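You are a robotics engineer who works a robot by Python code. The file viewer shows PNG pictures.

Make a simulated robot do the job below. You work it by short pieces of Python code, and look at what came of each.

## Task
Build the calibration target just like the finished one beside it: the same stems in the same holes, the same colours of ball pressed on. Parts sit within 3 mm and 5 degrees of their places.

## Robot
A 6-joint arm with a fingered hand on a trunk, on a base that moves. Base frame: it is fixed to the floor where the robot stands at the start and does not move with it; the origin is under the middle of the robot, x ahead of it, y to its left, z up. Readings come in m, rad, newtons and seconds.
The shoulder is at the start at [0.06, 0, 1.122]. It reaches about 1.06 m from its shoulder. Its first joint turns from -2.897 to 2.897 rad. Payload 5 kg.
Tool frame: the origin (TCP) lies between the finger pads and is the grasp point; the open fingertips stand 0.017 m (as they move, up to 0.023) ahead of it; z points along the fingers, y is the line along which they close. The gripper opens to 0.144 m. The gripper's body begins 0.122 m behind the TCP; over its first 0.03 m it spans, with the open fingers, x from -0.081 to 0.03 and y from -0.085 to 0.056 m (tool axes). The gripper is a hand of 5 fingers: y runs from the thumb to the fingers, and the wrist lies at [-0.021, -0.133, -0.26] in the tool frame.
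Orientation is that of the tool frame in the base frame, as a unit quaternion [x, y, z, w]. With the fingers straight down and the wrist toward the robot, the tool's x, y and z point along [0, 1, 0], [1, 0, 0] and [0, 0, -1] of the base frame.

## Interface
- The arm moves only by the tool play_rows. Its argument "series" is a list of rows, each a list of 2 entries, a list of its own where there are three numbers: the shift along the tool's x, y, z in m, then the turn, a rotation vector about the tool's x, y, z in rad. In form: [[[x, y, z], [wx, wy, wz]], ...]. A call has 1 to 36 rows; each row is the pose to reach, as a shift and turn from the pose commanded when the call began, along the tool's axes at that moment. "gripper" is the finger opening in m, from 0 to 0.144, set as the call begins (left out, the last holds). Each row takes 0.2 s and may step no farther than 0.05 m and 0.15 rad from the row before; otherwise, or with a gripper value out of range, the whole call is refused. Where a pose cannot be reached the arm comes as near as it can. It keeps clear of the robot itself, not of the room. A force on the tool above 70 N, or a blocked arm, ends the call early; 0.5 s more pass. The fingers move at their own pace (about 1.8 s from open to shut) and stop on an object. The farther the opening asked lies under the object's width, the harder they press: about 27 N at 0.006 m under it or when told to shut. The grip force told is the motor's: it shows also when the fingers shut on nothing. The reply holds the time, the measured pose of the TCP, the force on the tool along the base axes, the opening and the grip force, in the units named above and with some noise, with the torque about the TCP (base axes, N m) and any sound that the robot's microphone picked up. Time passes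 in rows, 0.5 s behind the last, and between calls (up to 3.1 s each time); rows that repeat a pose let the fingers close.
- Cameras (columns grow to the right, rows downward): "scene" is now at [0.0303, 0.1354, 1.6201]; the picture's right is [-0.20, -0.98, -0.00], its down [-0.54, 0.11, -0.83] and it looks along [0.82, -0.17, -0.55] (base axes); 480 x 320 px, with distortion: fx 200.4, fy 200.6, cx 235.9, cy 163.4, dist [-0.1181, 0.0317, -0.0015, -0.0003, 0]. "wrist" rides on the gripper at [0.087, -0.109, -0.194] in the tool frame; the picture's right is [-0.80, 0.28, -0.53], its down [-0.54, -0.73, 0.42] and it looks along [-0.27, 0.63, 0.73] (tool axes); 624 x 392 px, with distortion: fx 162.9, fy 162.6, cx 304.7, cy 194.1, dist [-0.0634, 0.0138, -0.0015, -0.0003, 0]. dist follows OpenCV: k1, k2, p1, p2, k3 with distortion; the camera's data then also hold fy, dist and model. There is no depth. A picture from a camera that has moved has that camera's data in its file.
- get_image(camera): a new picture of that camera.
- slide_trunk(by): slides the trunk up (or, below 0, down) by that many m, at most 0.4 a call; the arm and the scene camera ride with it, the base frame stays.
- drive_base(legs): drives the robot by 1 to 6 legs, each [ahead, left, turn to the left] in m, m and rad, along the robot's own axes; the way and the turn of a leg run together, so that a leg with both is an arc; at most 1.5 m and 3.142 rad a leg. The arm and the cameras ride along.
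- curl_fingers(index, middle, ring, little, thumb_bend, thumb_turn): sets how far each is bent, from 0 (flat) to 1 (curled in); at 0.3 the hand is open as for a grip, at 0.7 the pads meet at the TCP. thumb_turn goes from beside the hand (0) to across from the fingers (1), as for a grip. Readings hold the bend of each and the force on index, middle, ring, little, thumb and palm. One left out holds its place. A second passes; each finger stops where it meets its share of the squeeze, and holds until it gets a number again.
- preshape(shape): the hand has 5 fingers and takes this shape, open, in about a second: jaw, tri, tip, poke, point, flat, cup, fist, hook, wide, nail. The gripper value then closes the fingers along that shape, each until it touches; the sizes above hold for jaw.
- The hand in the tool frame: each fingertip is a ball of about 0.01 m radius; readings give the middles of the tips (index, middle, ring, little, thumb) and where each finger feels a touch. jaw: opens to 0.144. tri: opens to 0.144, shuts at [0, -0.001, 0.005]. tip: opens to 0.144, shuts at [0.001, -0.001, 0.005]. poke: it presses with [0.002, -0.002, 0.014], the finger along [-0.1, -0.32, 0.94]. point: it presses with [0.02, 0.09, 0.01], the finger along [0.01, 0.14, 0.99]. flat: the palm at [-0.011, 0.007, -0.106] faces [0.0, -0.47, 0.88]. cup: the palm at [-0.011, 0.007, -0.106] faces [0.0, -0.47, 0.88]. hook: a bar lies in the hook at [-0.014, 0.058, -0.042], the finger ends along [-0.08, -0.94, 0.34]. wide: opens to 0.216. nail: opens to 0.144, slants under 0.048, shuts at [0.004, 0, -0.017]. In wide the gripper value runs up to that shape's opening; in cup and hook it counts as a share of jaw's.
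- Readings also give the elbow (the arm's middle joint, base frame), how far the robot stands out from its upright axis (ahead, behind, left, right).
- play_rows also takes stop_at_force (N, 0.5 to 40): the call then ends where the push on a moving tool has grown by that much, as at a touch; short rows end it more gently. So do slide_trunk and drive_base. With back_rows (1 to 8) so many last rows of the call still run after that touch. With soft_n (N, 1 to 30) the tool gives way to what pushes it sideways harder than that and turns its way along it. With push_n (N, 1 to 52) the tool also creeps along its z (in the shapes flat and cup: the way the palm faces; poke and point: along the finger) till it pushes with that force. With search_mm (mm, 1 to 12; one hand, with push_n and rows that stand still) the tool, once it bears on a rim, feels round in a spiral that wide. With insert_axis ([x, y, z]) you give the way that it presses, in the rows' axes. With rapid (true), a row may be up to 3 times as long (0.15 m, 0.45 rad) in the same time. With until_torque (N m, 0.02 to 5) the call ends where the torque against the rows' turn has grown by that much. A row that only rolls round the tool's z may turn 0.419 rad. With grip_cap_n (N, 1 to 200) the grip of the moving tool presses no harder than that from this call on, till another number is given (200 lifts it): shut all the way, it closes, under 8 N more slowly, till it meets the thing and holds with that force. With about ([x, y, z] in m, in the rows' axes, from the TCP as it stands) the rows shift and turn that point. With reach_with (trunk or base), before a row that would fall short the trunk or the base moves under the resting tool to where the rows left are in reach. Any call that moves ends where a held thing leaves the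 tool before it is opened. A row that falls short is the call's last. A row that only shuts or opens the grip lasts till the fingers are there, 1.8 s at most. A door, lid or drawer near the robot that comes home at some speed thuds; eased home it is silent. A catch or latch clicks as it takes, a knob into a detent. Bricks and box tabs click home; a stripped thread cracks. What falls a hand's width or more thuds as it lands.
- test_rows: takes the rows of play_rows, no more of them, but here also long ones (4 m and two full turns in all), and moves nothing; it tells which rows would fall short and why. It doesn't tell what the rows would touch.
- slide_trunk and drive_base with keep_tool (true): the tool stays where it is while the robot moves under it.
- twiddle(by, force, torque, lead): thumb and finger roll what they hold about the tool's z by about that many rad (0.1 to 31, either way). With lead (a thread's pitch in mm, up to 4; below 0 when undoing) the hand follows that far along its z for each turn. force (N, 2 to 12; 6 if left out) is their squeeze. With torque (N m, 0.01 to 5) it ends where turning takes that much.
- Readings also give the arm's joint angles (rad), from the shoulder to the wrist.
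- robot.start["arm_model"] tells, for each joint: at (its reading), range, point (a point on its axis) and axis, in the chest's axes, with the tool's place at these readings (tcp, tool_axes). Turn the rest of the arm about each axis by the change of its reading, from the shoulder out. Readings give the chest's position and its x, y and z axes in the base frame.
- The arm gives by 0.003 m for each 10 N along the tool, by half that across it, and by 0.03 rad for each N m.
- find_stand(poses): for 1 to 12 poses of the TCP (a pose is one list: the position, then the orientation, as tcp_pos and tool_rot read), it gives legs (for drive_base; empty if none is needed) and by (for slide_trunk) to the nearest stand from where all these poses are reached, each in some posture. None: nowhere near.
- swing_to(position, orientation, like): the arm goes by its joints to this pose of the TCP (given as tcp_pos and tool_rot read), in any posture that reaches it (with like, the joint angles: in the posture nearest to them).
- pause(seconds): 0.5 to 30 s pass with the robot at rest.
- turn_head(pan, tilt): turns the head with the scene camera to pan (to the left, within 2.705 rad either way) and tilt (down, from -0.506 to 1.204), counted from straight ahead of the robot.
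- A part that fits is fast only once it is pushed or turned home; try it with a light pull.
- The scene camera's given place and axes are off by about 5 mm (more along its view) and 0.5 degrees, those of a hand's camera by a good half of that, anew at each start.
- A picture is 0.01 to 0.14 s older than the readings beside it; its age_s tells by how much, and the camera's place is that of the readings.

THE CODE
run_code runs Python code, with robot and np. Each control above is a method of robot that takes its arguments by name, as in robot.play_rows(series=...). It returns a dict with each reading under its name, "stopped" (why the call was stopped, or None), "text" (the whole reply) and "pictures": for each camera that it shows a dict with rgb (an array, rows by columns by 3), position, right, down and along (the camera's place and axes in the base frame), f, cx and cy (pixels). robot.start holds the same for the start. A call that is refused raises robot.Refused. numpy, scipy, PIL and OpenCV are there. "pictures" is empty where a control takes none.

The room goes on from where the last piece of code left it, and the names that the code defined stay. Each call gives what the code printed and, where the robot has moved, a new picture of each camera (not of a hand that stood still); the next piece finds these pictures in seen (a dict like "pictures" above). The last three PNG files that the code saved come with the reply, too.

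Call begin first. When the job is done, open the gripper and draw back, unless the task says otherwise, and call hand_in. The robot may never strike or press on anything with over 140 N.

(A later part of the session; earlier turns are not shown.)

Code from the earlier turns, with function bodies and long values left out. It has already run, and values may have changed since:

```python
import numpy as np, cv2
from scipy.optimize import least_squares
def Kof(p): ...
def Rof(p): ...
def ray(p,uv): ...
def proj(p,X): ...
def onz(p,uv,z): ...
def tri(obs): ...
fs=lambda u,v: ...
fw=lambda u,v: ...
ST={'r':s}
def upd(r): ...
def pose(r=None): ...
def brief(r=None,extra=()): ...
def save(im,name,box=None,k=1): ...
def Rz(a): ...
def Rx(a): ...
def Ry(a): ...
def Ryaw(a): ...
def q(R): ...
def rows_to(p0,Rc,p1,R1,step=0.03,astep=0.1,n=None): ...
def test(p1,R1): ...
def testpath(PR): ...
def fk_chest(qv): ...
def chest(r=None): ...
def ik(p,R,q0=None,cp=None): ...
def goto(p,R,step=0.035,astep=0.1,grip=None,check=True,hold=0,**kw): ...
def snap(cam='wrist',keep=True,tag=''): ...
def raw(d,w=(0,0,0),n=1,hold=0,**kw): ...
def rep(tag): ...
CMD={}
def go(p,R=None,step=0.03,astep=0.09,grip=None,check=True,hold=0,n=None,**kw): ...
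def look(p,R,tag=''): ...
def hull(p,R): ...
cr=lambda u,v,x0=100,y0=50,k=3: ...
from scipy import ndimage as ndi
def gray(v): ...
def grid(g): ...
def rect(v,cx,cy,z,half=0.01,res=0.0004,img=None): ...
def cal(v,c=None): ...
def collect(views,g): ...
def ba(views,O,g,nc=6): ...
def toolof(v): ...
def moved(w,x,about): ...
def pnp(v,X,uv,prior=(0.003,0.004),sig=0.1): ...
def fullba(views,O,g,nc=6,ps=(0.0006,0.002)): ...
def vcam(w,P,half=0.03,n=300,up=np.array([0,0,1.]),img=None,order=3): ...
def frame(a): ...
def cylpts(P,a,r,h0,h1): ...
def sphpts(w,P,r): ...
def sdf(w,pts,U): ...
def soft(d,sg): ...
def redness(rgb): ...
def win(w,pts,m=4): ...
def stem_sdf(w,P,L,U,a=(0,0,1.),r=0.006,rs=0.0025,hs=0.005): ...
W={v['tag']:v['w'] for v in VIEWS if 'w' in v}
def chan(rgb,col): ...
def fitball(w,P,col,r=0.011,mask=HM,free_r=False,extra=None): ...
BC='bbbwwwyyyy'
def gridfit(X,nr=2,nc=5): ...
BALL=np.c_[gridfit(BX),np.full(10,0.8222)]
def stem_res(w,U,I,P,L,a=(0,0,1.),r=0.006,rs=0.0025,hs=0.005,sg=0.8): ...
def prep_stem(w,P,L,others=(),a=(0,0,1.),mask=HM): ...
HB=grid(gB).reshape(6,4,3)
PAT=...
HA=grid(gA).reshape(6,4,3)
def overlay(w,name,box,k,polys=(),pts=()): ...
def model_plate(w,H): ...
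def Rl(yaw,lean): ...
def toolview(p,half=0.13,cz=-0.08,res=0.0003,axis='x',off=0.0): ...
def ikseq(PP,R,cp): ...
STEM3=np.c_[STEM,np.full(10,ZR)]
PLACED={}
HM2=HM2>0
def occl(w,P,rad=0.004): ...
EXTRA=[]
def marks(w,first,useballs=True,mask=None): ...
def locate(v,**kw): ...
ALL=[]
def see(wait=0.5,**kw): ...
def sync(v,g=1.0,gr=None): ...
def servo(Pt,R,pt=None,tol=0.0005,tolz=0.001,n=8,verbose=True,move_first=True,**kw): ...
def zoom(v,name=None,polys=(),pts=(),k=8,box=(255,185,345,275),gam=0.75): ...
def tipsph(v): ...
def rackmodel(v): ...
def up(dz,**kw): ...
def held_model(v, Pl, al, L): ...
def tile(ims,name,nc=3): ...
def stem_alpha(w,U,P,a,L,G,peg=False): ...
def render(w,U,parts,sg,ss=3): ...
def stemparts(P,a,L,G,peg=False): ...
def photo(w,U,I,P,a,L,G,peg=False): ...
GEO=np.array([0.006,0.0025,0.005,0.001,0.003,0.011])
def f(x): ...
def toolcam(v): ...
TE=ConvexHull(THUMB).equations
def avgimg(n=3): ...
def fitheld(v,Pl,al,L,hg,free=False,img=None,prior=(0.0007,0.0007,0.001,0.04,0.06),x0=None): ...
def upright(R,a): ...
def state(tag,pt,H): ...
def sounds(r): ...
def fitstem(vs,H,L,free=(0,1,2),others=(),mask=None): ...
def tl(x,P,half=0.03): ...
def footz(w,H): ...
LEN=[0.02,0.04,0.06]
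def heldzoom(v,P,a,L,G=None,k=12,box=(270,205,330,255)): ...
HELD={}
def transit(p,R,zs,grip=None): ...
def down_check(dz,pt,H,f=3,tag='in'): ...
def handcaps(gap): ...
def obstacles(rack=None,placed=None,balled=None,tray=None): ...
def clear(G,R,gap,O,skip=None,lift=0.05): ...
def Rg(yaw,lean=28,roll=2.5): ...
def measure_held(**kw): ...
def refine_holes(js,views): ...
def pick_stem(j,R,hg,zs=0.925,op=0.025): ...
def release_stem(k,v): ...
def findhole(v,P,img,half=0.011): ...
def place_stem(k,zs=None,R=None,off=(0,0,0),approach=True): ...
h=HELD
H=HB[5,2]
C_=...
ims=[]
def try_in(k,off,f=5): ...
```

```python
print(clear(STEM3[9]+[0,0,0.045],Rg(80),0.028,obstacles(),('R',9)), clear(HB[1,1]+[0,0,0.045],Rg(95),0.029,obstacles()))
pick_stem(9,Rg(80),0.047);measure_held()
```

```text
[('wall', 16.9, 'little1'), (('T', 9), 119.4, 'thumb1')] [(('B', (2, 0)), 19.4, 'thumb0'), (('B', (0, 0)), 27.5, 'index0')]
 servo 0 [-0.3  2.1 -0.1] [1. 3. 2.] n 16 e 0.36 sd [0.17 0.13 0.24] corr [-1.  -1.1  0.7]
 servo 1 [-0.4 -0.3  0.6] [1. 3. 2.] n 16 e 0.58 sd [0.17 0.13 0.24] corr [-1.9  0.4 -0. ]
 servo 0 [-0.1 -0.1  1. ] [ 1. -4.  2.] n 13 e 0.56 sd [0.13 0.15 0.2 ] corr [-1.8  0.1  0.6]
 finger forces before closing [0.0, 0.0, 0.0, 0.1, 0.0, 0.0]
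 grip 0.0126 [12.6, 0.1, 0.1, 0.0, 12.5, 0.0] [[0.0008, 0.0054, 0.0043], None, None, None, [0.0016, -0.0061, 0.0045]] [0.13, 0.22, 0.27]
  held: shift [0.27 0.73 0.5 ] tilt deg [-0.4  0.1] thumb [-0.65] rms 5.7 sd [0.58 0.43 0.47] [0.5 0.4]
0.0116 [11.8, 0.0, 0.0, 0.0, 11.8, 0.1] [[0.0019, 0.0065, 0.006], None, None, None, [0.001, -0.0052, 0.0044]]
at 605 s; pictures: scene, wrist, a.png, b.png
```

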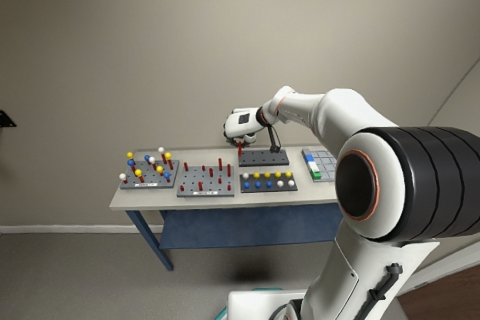

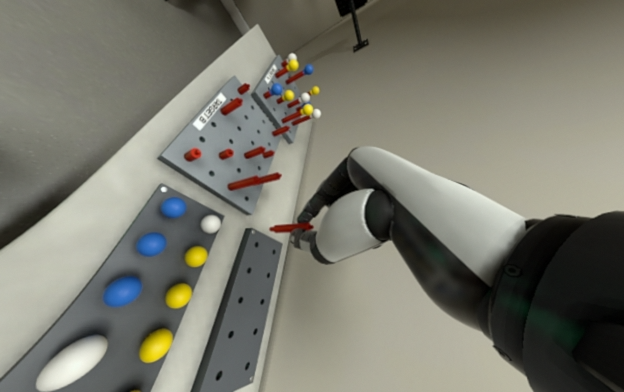

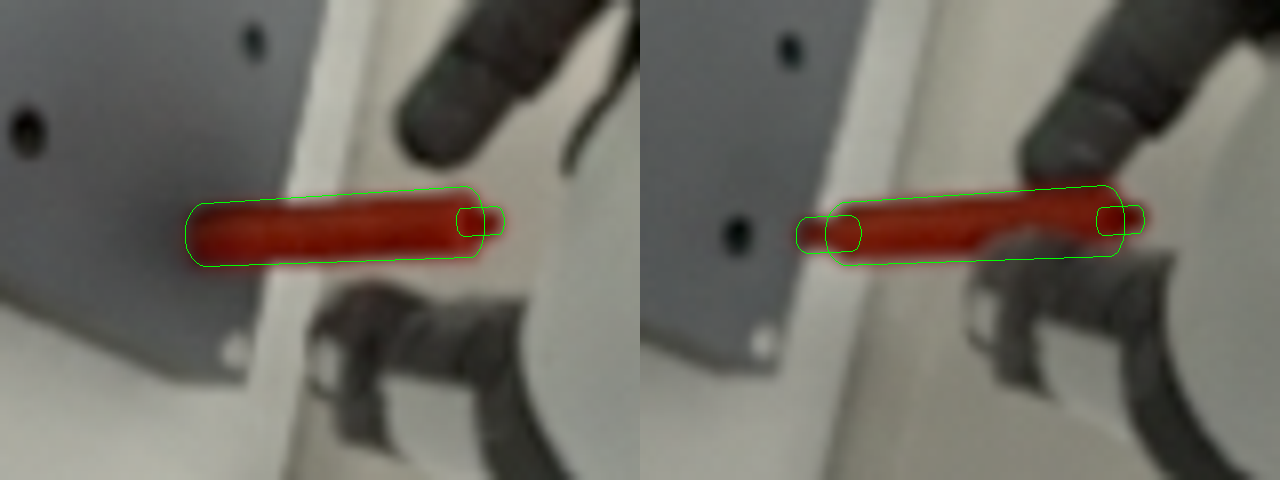

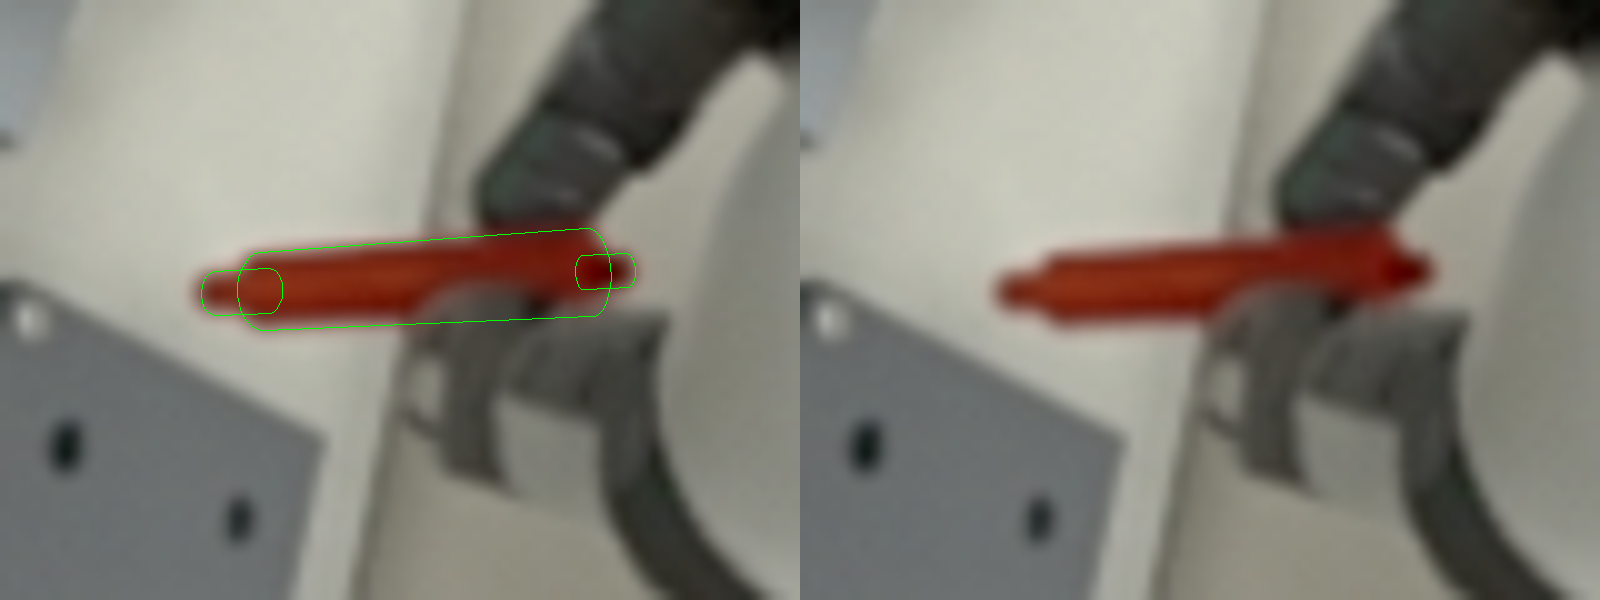

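```python
RH=refine_holes(range(10),ALL[-150:])
EXTRA[:]=[STEM3[j]+[0.00015,-0.00015,0] for j in range(10)]
h=HELD;k=(1,1);H=HB[k];Rp=upright(Rg(92),h['a']);tip=h['P']-h['a']*0.010;h['Rp']=Rp;h['tip']=tip
transit(H-Rp@tip,Rp,(H+[0,0,0.08]-Rp@tip)[2])
v=servo(H+[0,0,0.010],Rp,pt=tip,step=0.012,tol=0.0008,tolz=0.002,stop_at_force=4)
print(try_in(k,[0.0001,-0.0002]))
```

```text
0 82 [ 0.38 -0.11  0.  ] [0.13 0.12 0.  ]
1 73 [ 0.28 -0.09  0.  ] [0.11 0.09 0.  ]
2 67 [ 0.07 -0.11  0.  ] [0.1  0.08 0.  ]
3 31 [ 0.06 -0.13  0.  ] [0.06 0.07 0.  ]
4 23 [-0.04 -0.14  0.  ] [0.11 0.06 0.  ]
5 29 [ 0.23 -0.25  0.  ] [0.29 0.17 0.  ]
6 5 [ 0.23 -0.16  0.  ] [0.15 0.16 0.  ]
7 11 [ 0.26 -0.2   0.  ] [0.17 0.15 0.  ]
8 1 [ 0.05 -0.16  0.  ] [0. 0. 0.]
 servo 0 [ 3.9 -1.9 -0.4] [ 2. -4. -2.] n 11 e 0.43 sd [0.16 0.07 0.13] corr [-0.4 -1.2 -0.8]
 servo 1 [-0.1 -0.3 -0.4] [ 4. -3. -0.] n 11 e 0.8 sd [0.16 0.08 0.13] corr [-1.4 -0.2  1.7]
 servo 0 [-1.1 -0.2  0.5] [ 2.  7. -0.] n 11 e 0.48 sd [0.15 0.06 0.12] corr [-0.6 -0.1 -0.2]
 servo 7 [0.2 0.3 0.7] [ 1. -1. -1.] n 11 e 0.64 sd [0.15 0.07 0.12] corr [-0.5  0.9  0.3]
in tip-hole [ 0.3 -0.1  1.5] F [0.26, -0.11, -0.04] ff 12.5 12.5 gap 0.0116
in tip-hole [0.6 0.8 1.1] F [0.49, -0.09, 3.39] ff 12.8 13.1 gap 0.0116
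in tip-hole [1.2 0.8 0.9] F [-0.14, -0.18, 3.87] ff 12.9 13.1 gap 0.0116
  not in; lifting
False
at 628 s; pictures: scene, wrist, c.png
```

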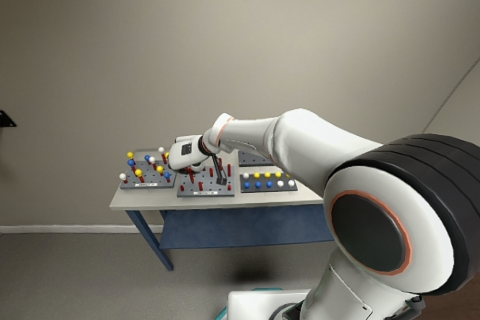

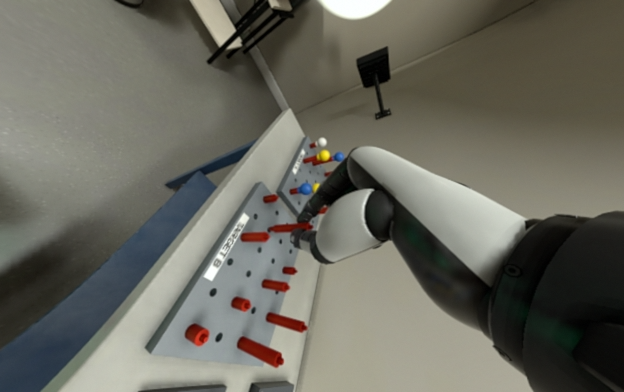

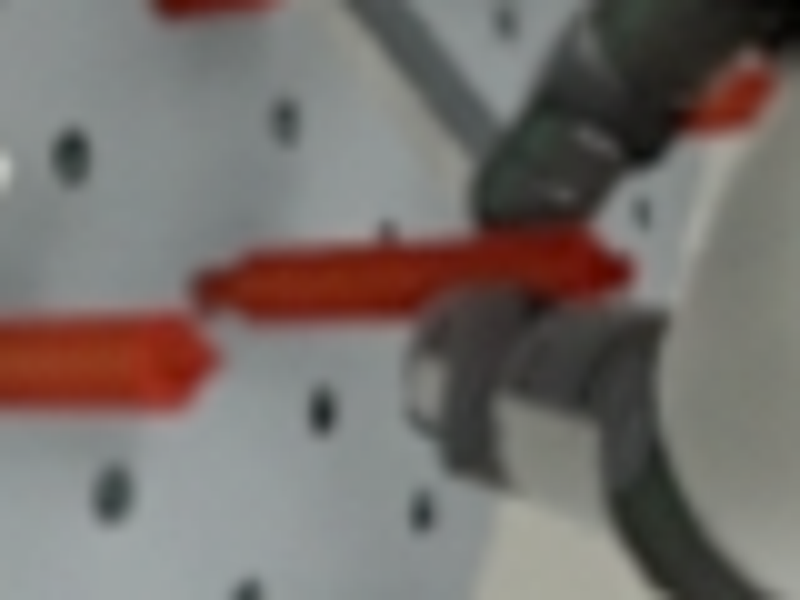

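```python
ok=try_in(k,[0.0001,-0.0006]);print(ok)
```

```text
servo 0 [0.2 0.4 0.6] [ 1. -2. -0.] n 11 e 0.9 sd [0.16 0.07 0.14] corr [-0.9  0.3 -0.2]
 servo 5 [0.1 0.  0.7] [-1.  0. -1.] n 11 e 0.47 sd [0.15 0.07 0.13] corr [-0.8 -0.6  0. ]
in tip-hole [-0.6 -0.3  1.4] F [0.12, 0.38, 1.07] ff 12.7 12.7 gap 0.0116
STOPPED stopped in row 2: the force on the tool changed by as much as was asked; the commanded pose now lies on the row's line, as far along as the tool got
["stopped in row 2: the force on the tool changed by as much as was asked; the commanded pose now lies on the row's line, as far along as the tool got"]
in tip-hole [-0.1 -0.5  1.2] F [0.14, 0.1, 1.99] ff 12.9 12.8 gap 0.0116
in tip-hole [ 0.6 -0.4  0.7] F [0.4, 0.6, 6.24] ff 13.3 13.1 gap 0.0117
  not in; lifting
False
at 639 s; pictures: scene, wrist, c.png
```

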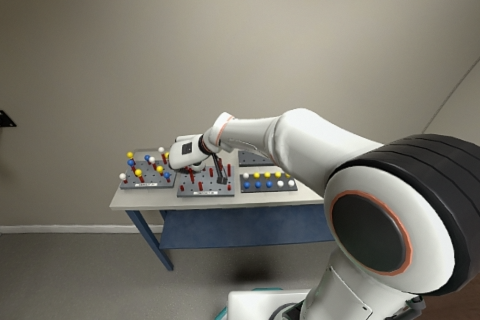

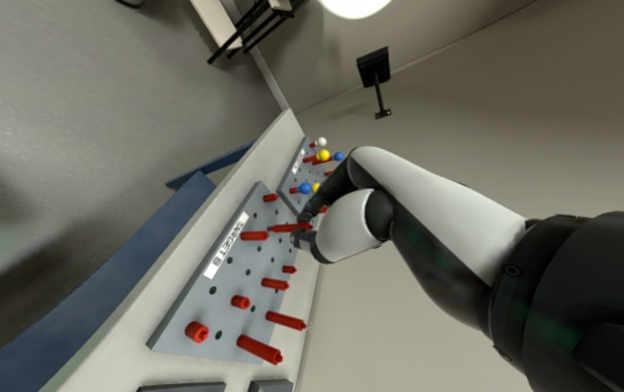

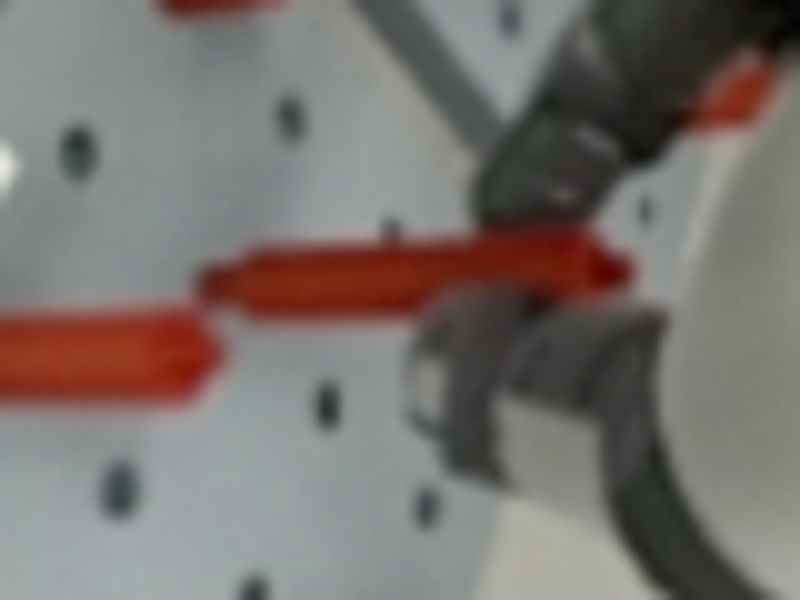

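```python
up(0.075,step=0.02)
go([0.785,-0.135,CMD['p'][2]],Rg(80));go([0.785,-0.135,0.925],Rg(80));v=see()
old=h['tip'].copy()
P,a,x=fitheld(v,h['P'],h['a'],0.06,0.047,img=avgimg(4),prior=(0.0004,0.0004,0.0007,0.02,0.01))
print('tip change (base axes) mm',Rp@(P-a*0.010-old)*1000)
tile([heldzoom(v,h['P'],h['a'],0.06,box=(260,215,320,245),k=16),heldzoom(v,P,a,0.06,box=(260,215,320,245),k=16)],'a.png',1)
```

```text
held: shift [-0.17  0.34 -0.06] tilt deg [-0.2  2.2] thumb [-0.93] rms 5.6 sd [0.34 0.27 0.34] [0.4 0.3]
tip change (base axes) mm [ 0.1118 -1.8235 -0.0209]
at 645 s; pictures: scene, wrist, a.png
```

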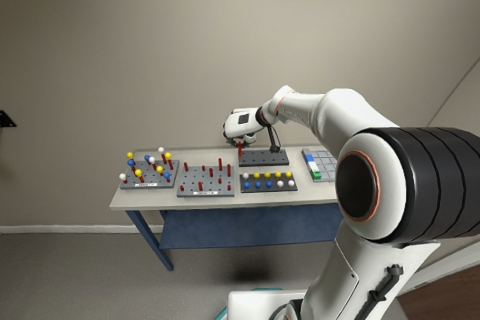

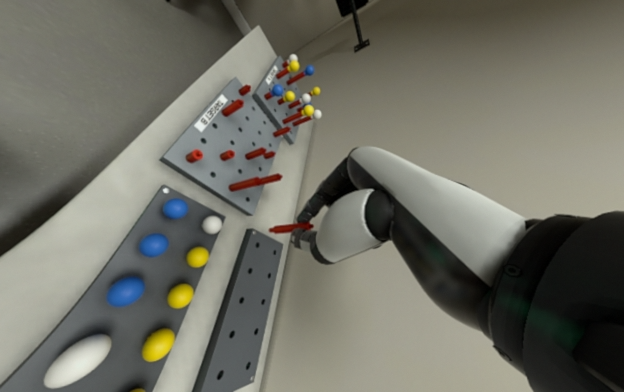

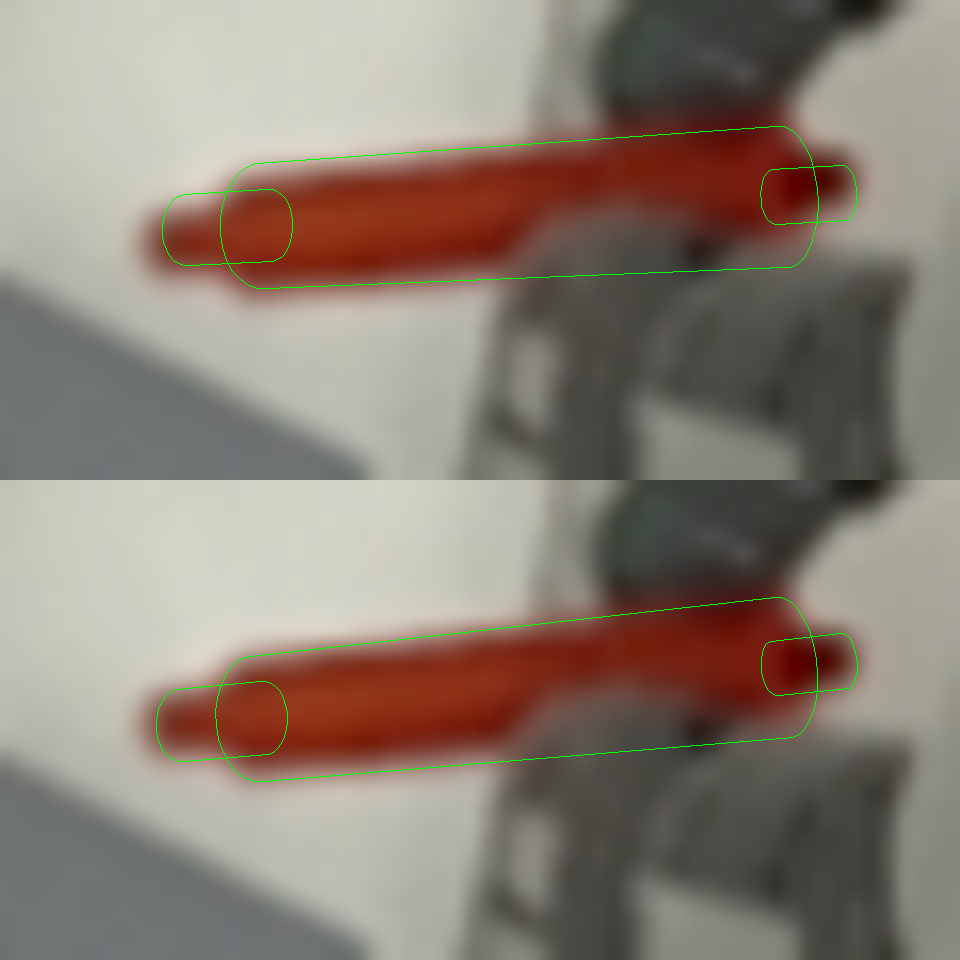

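```python
def other_parts(skip=None):
    L_=[cylpts(HB[k_],(0,0,1),0.006,0,l+0.005) for k_,l in PLACED.items() if k_!=skip]
    L_+=[cylpts(HA[k_],(0,0,1),0.006,0,LEN[l]) for k_,(l,c_) in PAT.items()]
    return L_
def fitheld2(v,Pl,al,L,hg,prior=(0.0003,0.0005,0.0003,0.008,0.04)):
    wt=toolcam(v);ey=np.array([0,1.,0]);ex=np.cross(ey,al);ex/=np.linalg.norm(ex);ey=np.cross(al,ex);C=Pl+al*hg
    def st(x):
        a=al+ex*x[3]+ey*x[4];a/=np.linalg.norm(a);return C+ex*x[0]+ey*x[1]+al*x[2]-a*hg,a
    pts=cylpts(Pl,al,0.007,-0.013,L+0.006);U=win(wt,pts,5);U=U[sdf(wt,pts,U)<3.0]
    U=U[(U@TE[:,:2].T+TE[:,2]).max(1)>2.5]
    for p in other_parts():
        if ((p-v['w']['position'])@v['w']['along']).min()>0.05: U=U[sdf(v['w'],p,U)>2.5]
    I=redness(v['rgb'])[U[:,1],U[:,0]]
    def f(x):
        P,a=st(x);return np.r_[photo(wt,U,I,P,a,L,GEO,True)/12,x/np.array(prior)]
    o=least_squares(f,np.zeros(5),x_scale=[1e-3,1e-3,1e-3,.03,.03],max_nfev=8,loss='soft_l1',f_scale=1.5)
    return st(o.x)+(np.sqrt((o.fun[:-5]**2).mean())*12,)
h['P'],h['a']=P,a;Rp=upright(Rg(92),a);tip=P-a*0.010;h['Rp']=Rp;h['tip']=tip
transit(H-Rp@tip,Rp,(H+[0,0,0.08]-Rp@tip)[2])
v=servo(H+[0,0,0.010],Rp,pt=tip,step=0.012,tol=0.0008,tolz=0.002,stop_at_force=4)
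def track(v):
    P,a,e=fitheld2(v,h['P'],h['a'],h['L'],h['hg']);t=P-a*0.010;print('  in-hand tip change',(Rp@(t-h['tip'])*1000).round(1),'rms',e.round(1));return t
t=track(v)
for i in range(10):
    go(H+[0,0,0.003]-Rp@t,Rp,check=False,step=0.004,stop_at_force=4);v=see();t=track(v);e=v['P']+v['R']@t-H;print(i,(e*1000).round(1))
    if np.linalg.norm(e[:2])<0.0004 and e[2]<0.0038: break
    sync(v,0.6,0.1)
h['tip']=t;tip=t
for i in range(2):
    v,e,F=down_check(-0.002,tip,H,f=4);track(v)
    if F[2]>1.5: break
```

```text
servo 0 [-0.4 -0.5  0.3] [-1.  1.  1.] n 12 e 0.83 sd [0.16 0.07 0.13] corr [ 0.5 -1.   0.2]
  in-hand tip change [-0.4  1.  -0.1] rms 4.1
  in-hand tip change [-0.3  0.9 -0.3] rms 3.4
0 [0.8 0.3 3. ]
  in-hand tip change [-0.3  0.9 -0.3] rms 3.6
1 [-0.5  0.2  3.1]
  in-hand tip change [-0.2  0.9 -0.3] rms 3.8
2 [0.2 0.2 3.1]
in tip-hole [0.8 1.1 1.1] F [0.09, 0.21, -0.02] ff 11.8 11.8 gap 0.0109
  in-hand tip change [-0.1  0.3  0. ] rms 3.5
in tip-hole [1.  0.3 0.8] F [-0.01, 0.45, 3.33] ff 12.5 11.9 gap 0.0109
  in-hand tip change [-0.   1.5  0.2] rms 3.4
at 658 s; pictures: scene, wrist
```

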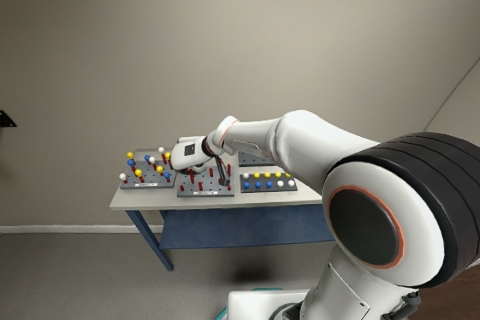

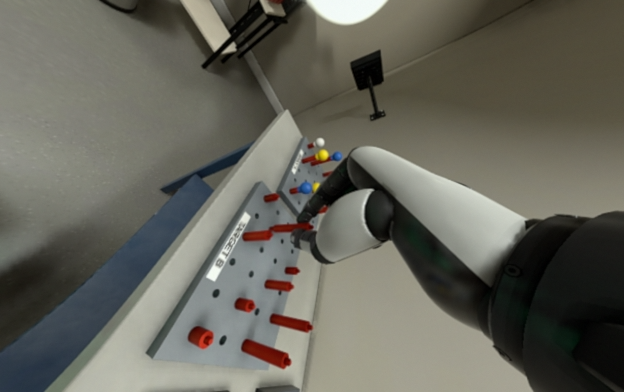

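```python
for i in range(5):
    t=track(v);e=v['P']+v['R']@t-H;F=np.array(ST['r']['mean force'])
    if e[2]<-0.0005: break
    dz=np.clip((F[2]-1.5)*0.0004,-0.001,0.001)
    go(CMD['p']+np.r_[-e[:2]*0.8,dz],check=False,stop_at_force=4);v=state('nudge',t,H)
print(e*1000)
```

```text
in-hand tip change [-0.   1.5  0.2] rms 3.4
nudge tip-hole [-0.5  0.8  1.2] F [0.25, 0.33, 2.3] ff 12.5 11.9 gap 0.011
  in-hand tip change [0.2 1.2 0.1] rms 3.8
nudge tip-hole [ 0.1 -0.6  1.2] F [-0.04, 0.6, 2.76] ff 12.4 11.8 gap 0.011
  in-hand tip change [-0.1  2.   0. ] rms 4.2
nudge tip-hole [-0.7  0.   1.4] F [0.23, 0.21, 0.56] ff 12.0 11.8 gap 0.011
  in-hand tip change [-0.   1.2 -0.1] rms 4.2
nudge tip-hole [ 0.1 -0.5  1.1] F [0.32, 0.03, 2.21] ff 12.1 12.1 gap 0.011
  in-hand tip change [-0.1  1.7  0.1] rms 3.9
nudge tip-hole [0.3 0.4 1.2] F [0.2, -0.26, 1.94] ff 12.1 12.1 gap 0.011
[-0.001  -0.0497  1.3319]
at 663 s; pictures: scene, wrist
```

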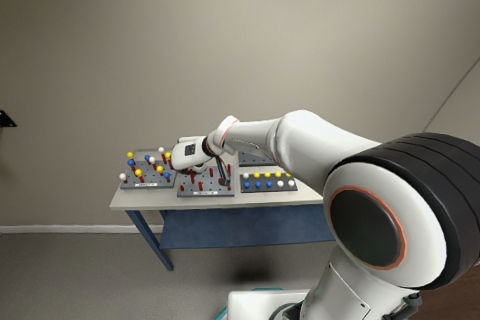

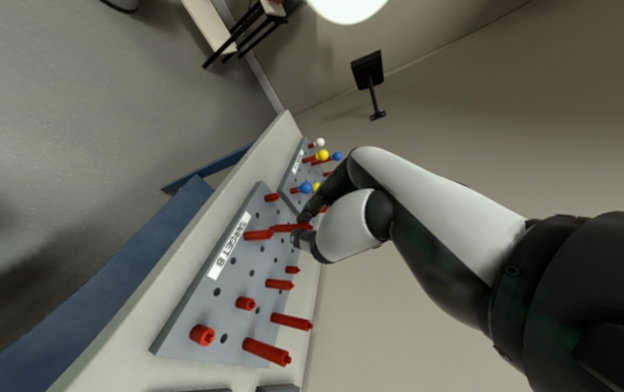

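```python
t=track(v);print((v['P']+v['R']@t-H)*1000)
vc=dict(v);vc['rgb']=avgimg(5).astype(np.uint8)
up(0.008,step=0.003);v=see();t2=track(v);print((v['P']+v['R']@t2-H)*1000)
vf=dict(v);vf['rgb']=avgimg(5).astype(np.uint8)
ims=[zoom(x,None,[cylpts(H,(0,0,1),0.004,0,1e-5),cylpts(x['P']+x['R']@tt,x['R']@h['a'],0.0035,-0.0013,0.01)],box=(260,219,284,239),k=24) for x,tt in ((vc,t),(vf,t2))]+[zoom(x,None,box=(260,219,284,239),k=24) for x in (vc,vf)]
tile(ims,'a.png',2)
```

```text
in-hand tip change [-0.2  1.5  0.1] rms 3.9
[0.2397 0.2024 1.1782]
  in-hand tip change [0.  0.9 0.2] rms 3.6
[ 1.0668 -0.7932  8.8645]
at 665 s; pictures: scene, wrist, a.png
```

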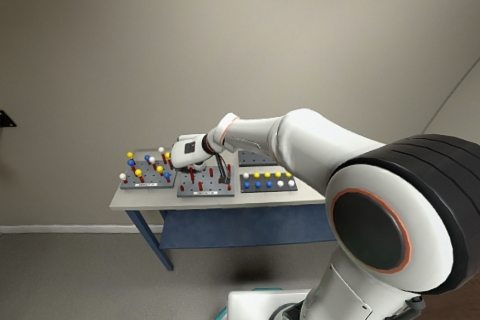

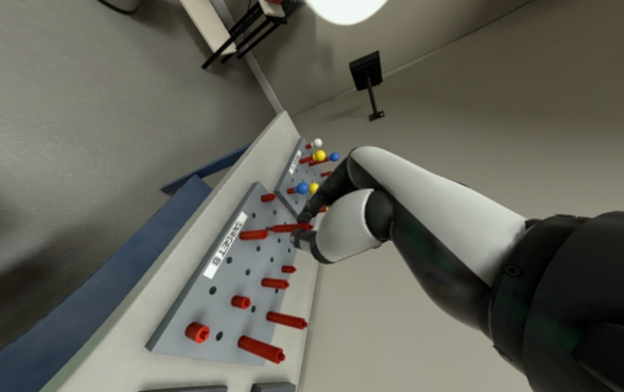

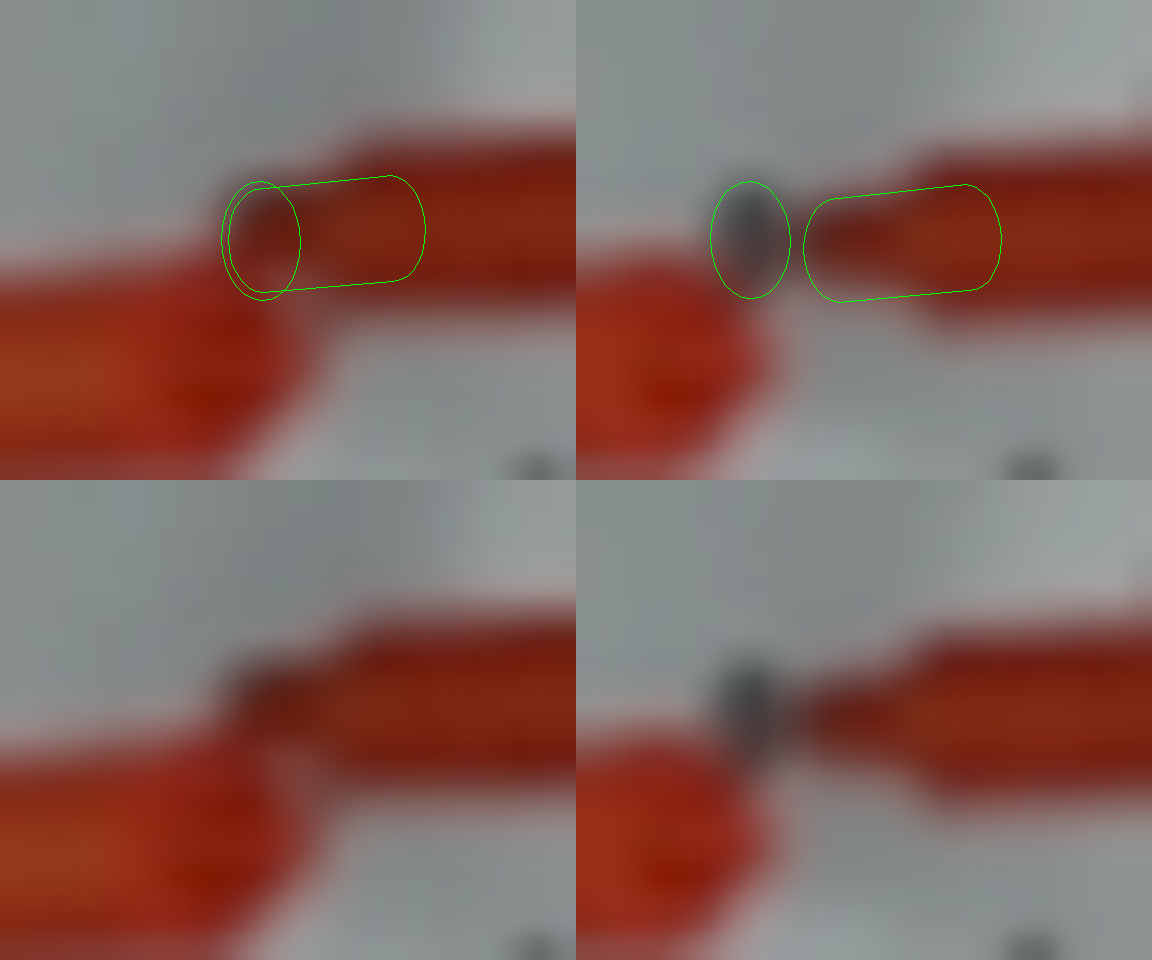

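```python
def probe(k,offs):
    H=HB[k];Rp=h['Rp'];t=track(ALL[-1])
    for off in offs:
        tg=H+np.r_[off,0.0022]
        for i in range(8):
            go(tg-Rp@t,Rp,check=False,step=0.004,stop_at_force=4);v=see()
            P,a,_=fitheld2(v,h['P'],h['a'],h['L'],h['hg']);t=P-a*0.010;e=v['P']+v['R']@t-tg
            if np.linalg.norm(e[:2])<0.0004 and e[2]<0.0008: break
            sync(v,0.6,0.1)
        print('aim',off,i,((v['P']+v['R']@t-H)*1000).round(1))
        for i in range(3):
            v,e,F=down_check(-0.0015,t,H,f=4)
            if F[2]>1.3 or e[2]<-0.0003: break
        if e[2]<0 and F[2]<2: h['tip']=t;return True
        up(0.005,step=0.003);v=see();sync(v,0.6,0.1)
    return False
ok=probe(k,[(0.0006,-0.0006),(0.0009,0.0),(0.0,-0.0009),(-0.0006,-0.0004)]);print(ok)
if ok:
    tip=h['tip'];v=ALL[-1];e=v['P']+v['R']@tip-H
    for i in range(8):
        v,e,F=down_check(-max(0.0015,min(0.004,e[2]+0.010)),tip,H,f=6)
        if F[2]>3.0: break
    print(release_stem(k,v))
```

```text
in-hand tip change [0.  0.9 0.2] rms 3.6
aim (0.0006, -0.0006) 7 [ 1.4 -1.9  2.6]
in tip-hole [ 2.2 -1.9  1.3] F [0.02, 0.53, 0.58] ff 12.1 12.0 gap 0.011
in tip-hole [ 1.6 -2.   1.2] F [0.21, -0.08, 2.2] ff 12.4 12.1 gap 0.011
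aim (0.0009, 0.0) 2 [0.9 0.3 2.9]
in tip-hole [1.9 0.2 1.2] F [-0.32, 0.55, -0.63] ff 12.0 12.0 gap 0.011
in tip-hole [ 1.5  0.2 -0.8] F [0.38, 0.32, -0.31] ff 12.1 11.9 gap 0.011
True
in tip-hole [ 0.5  1.  -4.8] F [0.41, -0.12, -0.27] ff 12.0 12.1 gap 0.011
in tip-hole [ 0.8  0.7 -7.6] F [0.11, 0.46, -0.7] ff 11.9 11.8 gap 0.011
in tip-hole [ 1.   0.  -9.8] F [0.2, 0.35, -0.57] ff 13.3 13.5 gap 0.0117
in tip-hole [  1.2  -0.1 -10.9] F [0.27, -0.02, 2.58] ff 13.7 13.3 gap 0.0118
in tip-hole [  0.7   0.  -11.2] F [-0.12, 0.12, 5.53] ff 14.1 13.3 gap 0.0119
 placed (1, 1) dy,dz mm [-0.5  0.4] tilt 0.3 rms 3.0 foot 1.1
True
at 694 s; pictures: scene, wrist, a.png
```

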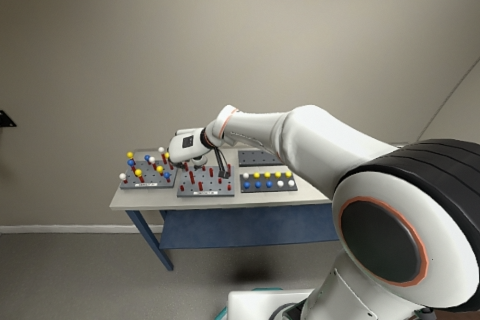

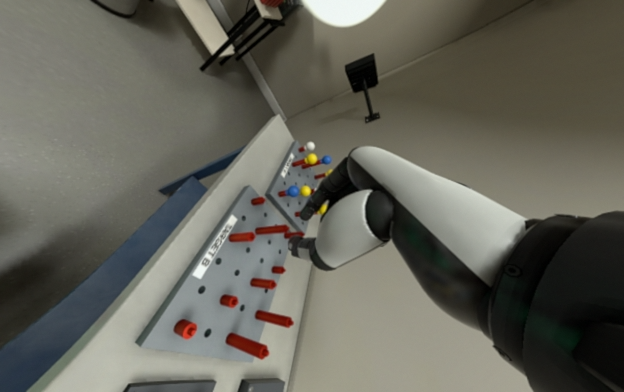

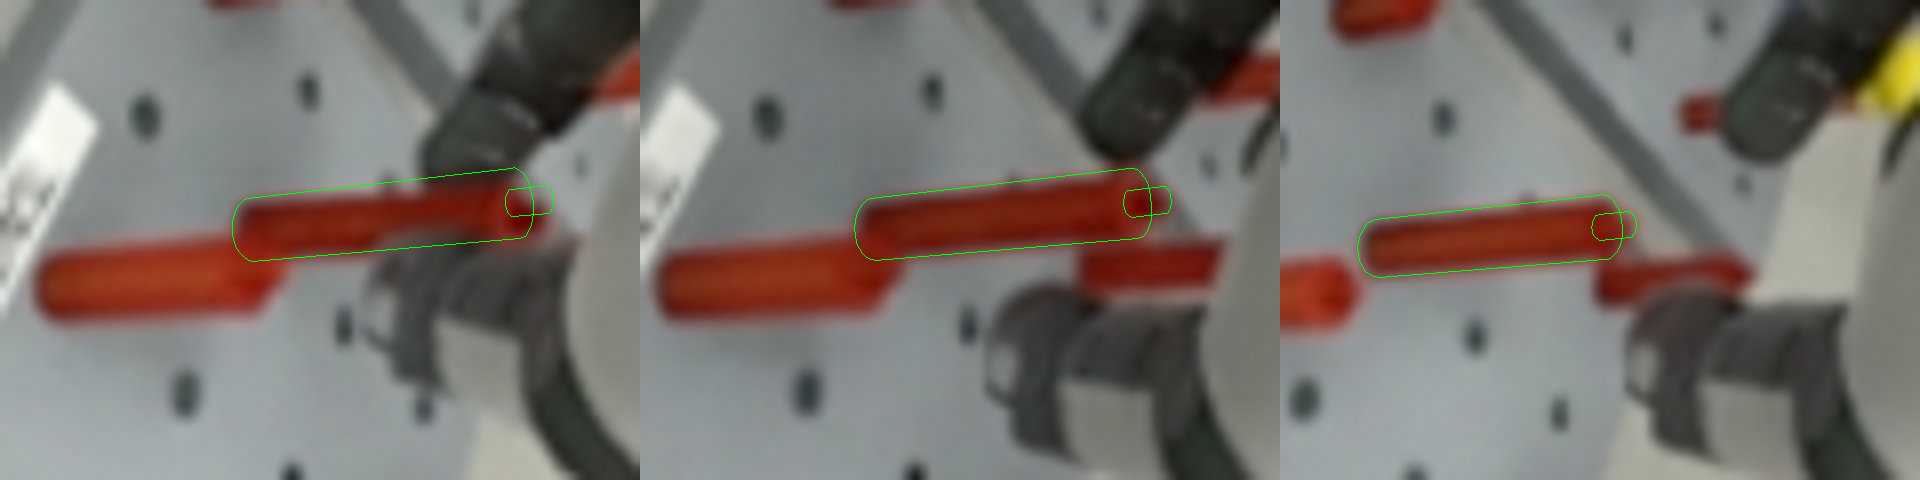

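```python
go(np.r_[CMD['p'][:2],0.95]);VS=[]
for p,R in [([0.78,0.02,0.95],Rg(60,15,0)),([0.80,-0.06,0.94],Rg(65,35,0)),([0.76,-0.10,0.94],Rg(90,10,0)),([0.80,-0.2,0.88],Rg(70,45,0)),([0.76,-0.26,0.89],Rg(75,30,0))]:
    print(clear(np.array(p),R,0.03,obstacles(),lift=0))
    if p[2]<0.93: go(np.r_[p[:2],CMD['p'][2]],R)
    go(p,R);VS.append(see())
print([(x['n'],x['e'].round(2)) for x in VS])
for k_,L in PLACED.items():
    y,e=fitstem(VS[:3],HB[k_],L,free=(2,3,4),others=[(HB[q_],l) for q_,l in PLACED.items() if q_!=k_],mask=HM2);print(k_,L,LEN[PAT[k_][0]],'dz',(y[2]*1000).round(1),'tilt',np.degrees(y[3:]).round(1),e.round(1))
tile([tl(VS[3],BALL[j]+[0,0,-0.004],0.028) for j in (0,5,6)]+[tl(VS[4],BALL[j]+[0,0,-0.004],0.028) for j in (0,1,6)],'a.png',3)
overlay(VS[1]['w'],'b.png',(130,90,310,290),5,[cylpts(HB[k_],(0,0,1),0.006,0,L) for k_,L in PLACED.items()]);
```

```text
[('wall', 67.9, 'little1'), (('B', (4, 3)), 72.0, 'thumb0')]
[(('B', (4, 3)), 60.6, 'thumb0'), (('B', (5, 2)), 76.3, 'thumb0')]
[(('B', (4, 3)), 48.7, 'index0'), (('B', (5, 2)), 58.2, 'index0')]
[(('B', (5, 2)), 62.2, 'index2'), (('T', 7), 68.0, 'thumb0')]
[(('T', 8), 53.8, 'thumb0'), (('T', 7), 61.0, 'index0')]
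[(24, np.float64(0.65)), (25, np.float64(0.72)), (27, np.float64(0.51)), (24, np.float64(0.57)), (20, np.float64(0.53))]
(2, 3) 0.02 0.02 dz -0.2 tilt [-0.8 -1.1] 3.4
(4, 1) 0.02 0.02 dz -0.1 tilt [-1. -0.] 9.7
(5, 0) 0.02 0.02 dz 1.2 tilt [-0.5 -0.7] 16.5
(0, 3) 0.04 0.04 dz 0.9 tilt [-0.8 -0.5] 3.8
(0, 0) 0.02 0.02 dz 0.6 tilt [-0.2 -2.5] 5.2
(3, 2) 0.04 0.04 dz 0.2 tilt [0.2 0. ] 5.3
(4, 3) 0.06 0.06 dz 0.7 tilt [-0.4 -0.2] 5.8
(2, 0) 0.04 0.04 dz 0.3 tilt [-0.1 -0.5] 7.7
(5, 2) 0.06 0.06 dz 1.0 tilt [-0.5  0. ] 8.2
(1, 1) 0.06 0.06 dz 0.4 tilt [-0.  -0.1] 4.7
at 709 s; pictures: scene, wrist, a.png, b.png
```

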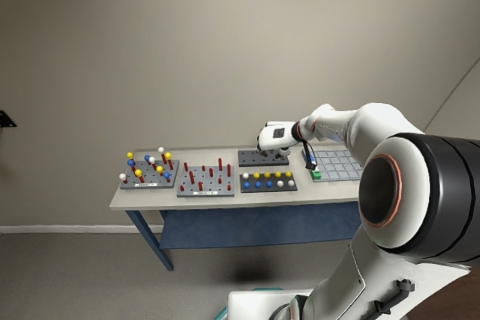

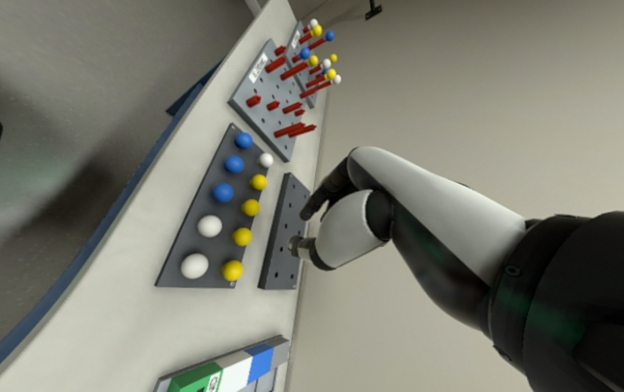

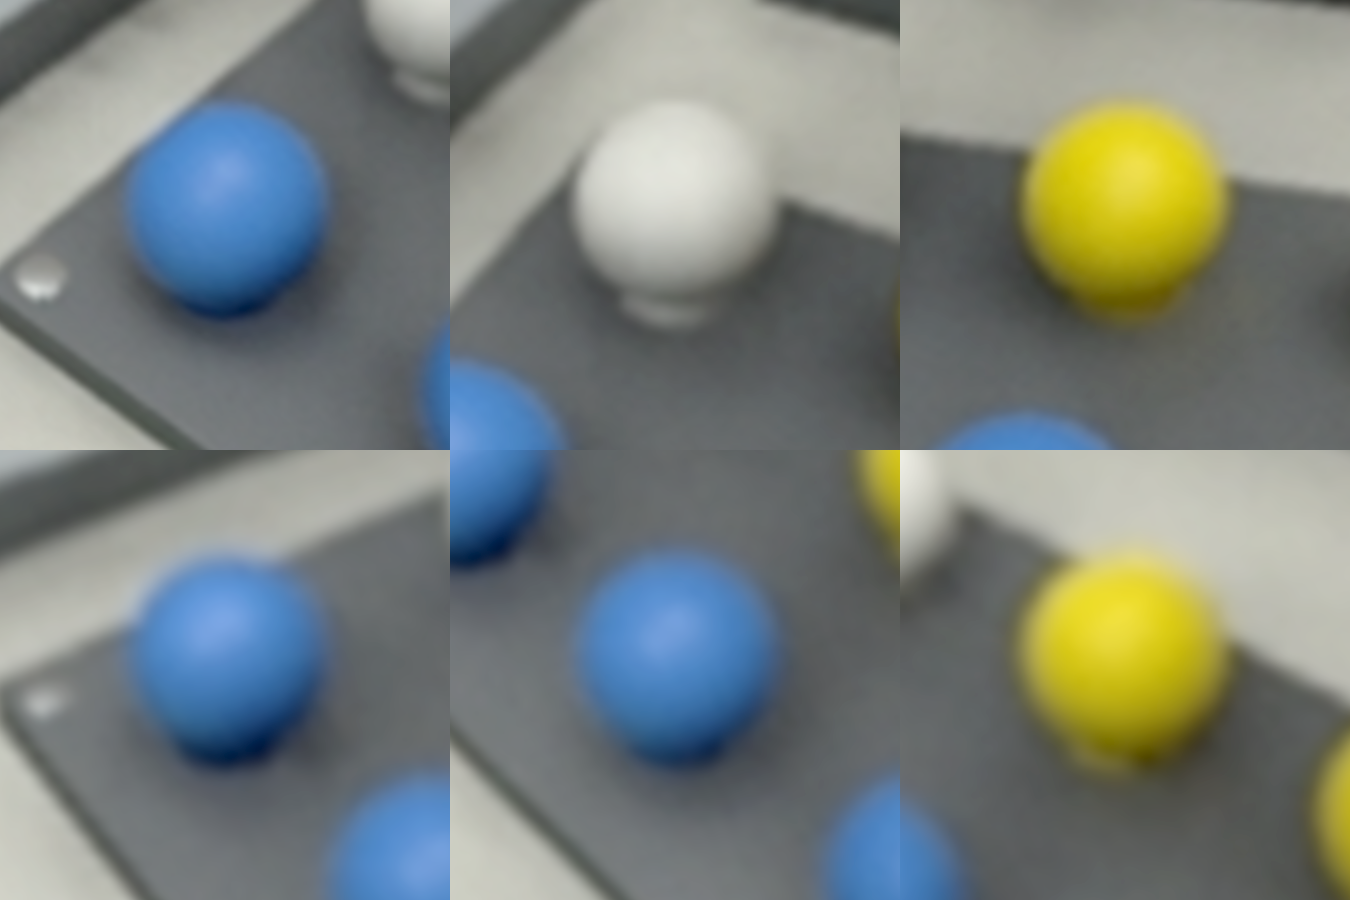

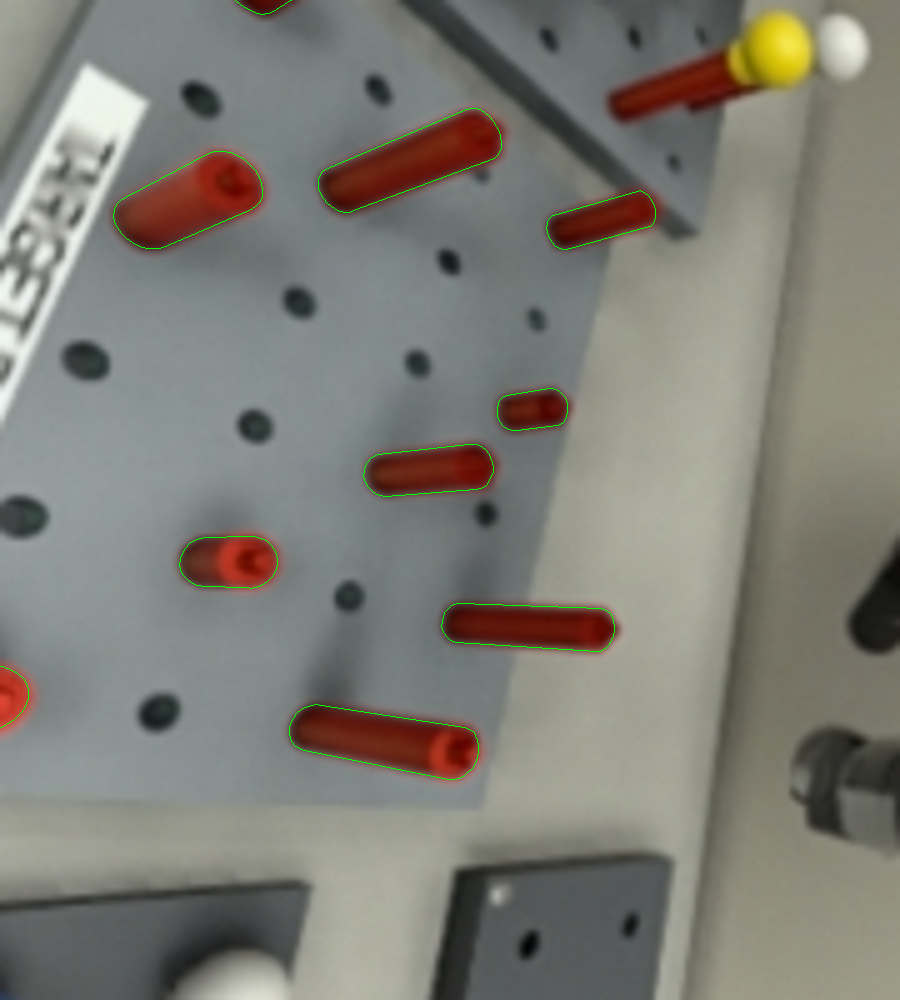

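```python
def rgbrect(w,c,z,hx,hy,res=0.0003):
    ax=np.arange(hx,-hx,-res);ay=np.arange(hy,-hy,-res);X,Y=np.meshgrid(ax,ay,indexing='ij')
    uv=proj(w,np.c_[c[0]+X.ravel(),c[1]+Y.ravel(),np.full(X.size,z)])
    return np.stack([ndi.map_coordinates(w['rgb'][...,k].astype(float),[uv[:,1],uv[:,0]],order=1).reshape(X.shape) for k in range(3)],-1)
# far (back) edge of tray top: x position of the edge for assumed z, from low and high views
ws=[x['w'] for x in VS]+[W['c2'],W['c3'],W['c8'],W['b2'],W['s1'],W['c4']]
rows=[]
for w in ws:
    for yy in (-0.178,-0.222,-0.266):
        xs=np.arange(0.725,0.755,0.0002);P=np.c_[xs,np.full(len(xs),yy),np.full(len(xs),0.808)];uv=proj(w,P)
        if uv.min()<2 or uv[:,0].max()>620 or uv[:,1].max()>388 or HM2[uv[:,1].astype(int),uv[:,0].astype(int)].any(): continue
        pr=ndi.map_coordinates(gray(w),[uv[:,1],uv[:,0]],order=3);ch=ndi.map_coordinates(chan(w['rgb'],'y'),[uv[:,1],uv[:,0]],order=1)
        if ch.max()>25 or pr[:15].mean()>0.7*pr[-15:].mean() or pr[:30].std()>6: continue
        i=np.argmax(pr>(pr[:15].mean()+pr[-15:].mean())/2);d=P[i]-w['position'];rows.append((xs[i]+0.031*(yy+0.2),d[0]/-d[2]))
rows=np.array(rows);A_=np.c_[np.ones(len(rows)),rows[:,1]];c_=np.linalg.lstsq(A_,rows[:,0],rcond=None)[0];print(len(rows),c_,'tray z',0.808+c_[1],np.std(A_@c_-rows[:,0]),rows[:,1].round(2))
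# ball radius / centres from the near views
for j in (0,1,2,6,7):
    ob=[];rr=[]
    for x in ALL[::3]+VS:
        w=x['w'];d=BALL[j]-w['position'];L=np.linalg.norm(d)
        if L<0.26 and d@w['along']>0.5*L and x['n']>=20:
            o_=fitball(w,BALL[j],BC[j],r=0.0125,mask=HM2,free_r=True)
            if o_ is not None and o_[2]<0.1: ob.append((w,o_[0]));rr.append(o_[1])
    if len(ob)>3: X,e=tri(ob);print(j,len(ob),((X-BALL[j])*1000).round(2),np.median(rr).round(5),np.median(e).round(2))
```

```text
19 [ 0.7394 -0.0006] tray z 0.8073545272939427 0.00038183502102599363 [0.62 0.32 0.32 0.33 1.06 1.07 1.08 0.84 0.34 0.31 0.36 0.41 0.41 0.26 0.27 0.27 0.66 0.66 0.67]
0 37 [ 0.18 -0.14 -0.52] 0.01213 0.12
1 31 [ 0.06 -0.03 -0.21] 0.01214 0.1
2 28 [ 0.07 -0.02 -0.22] 0.01204 0.12
6 28 [ 0.07 -0.01 -0.51] 0.01227 0.13
7 21 [ 0.14 -0.06 -0.59] 0.01217 0.11
at 709 s; pictures: none, as the robot has not moved
```

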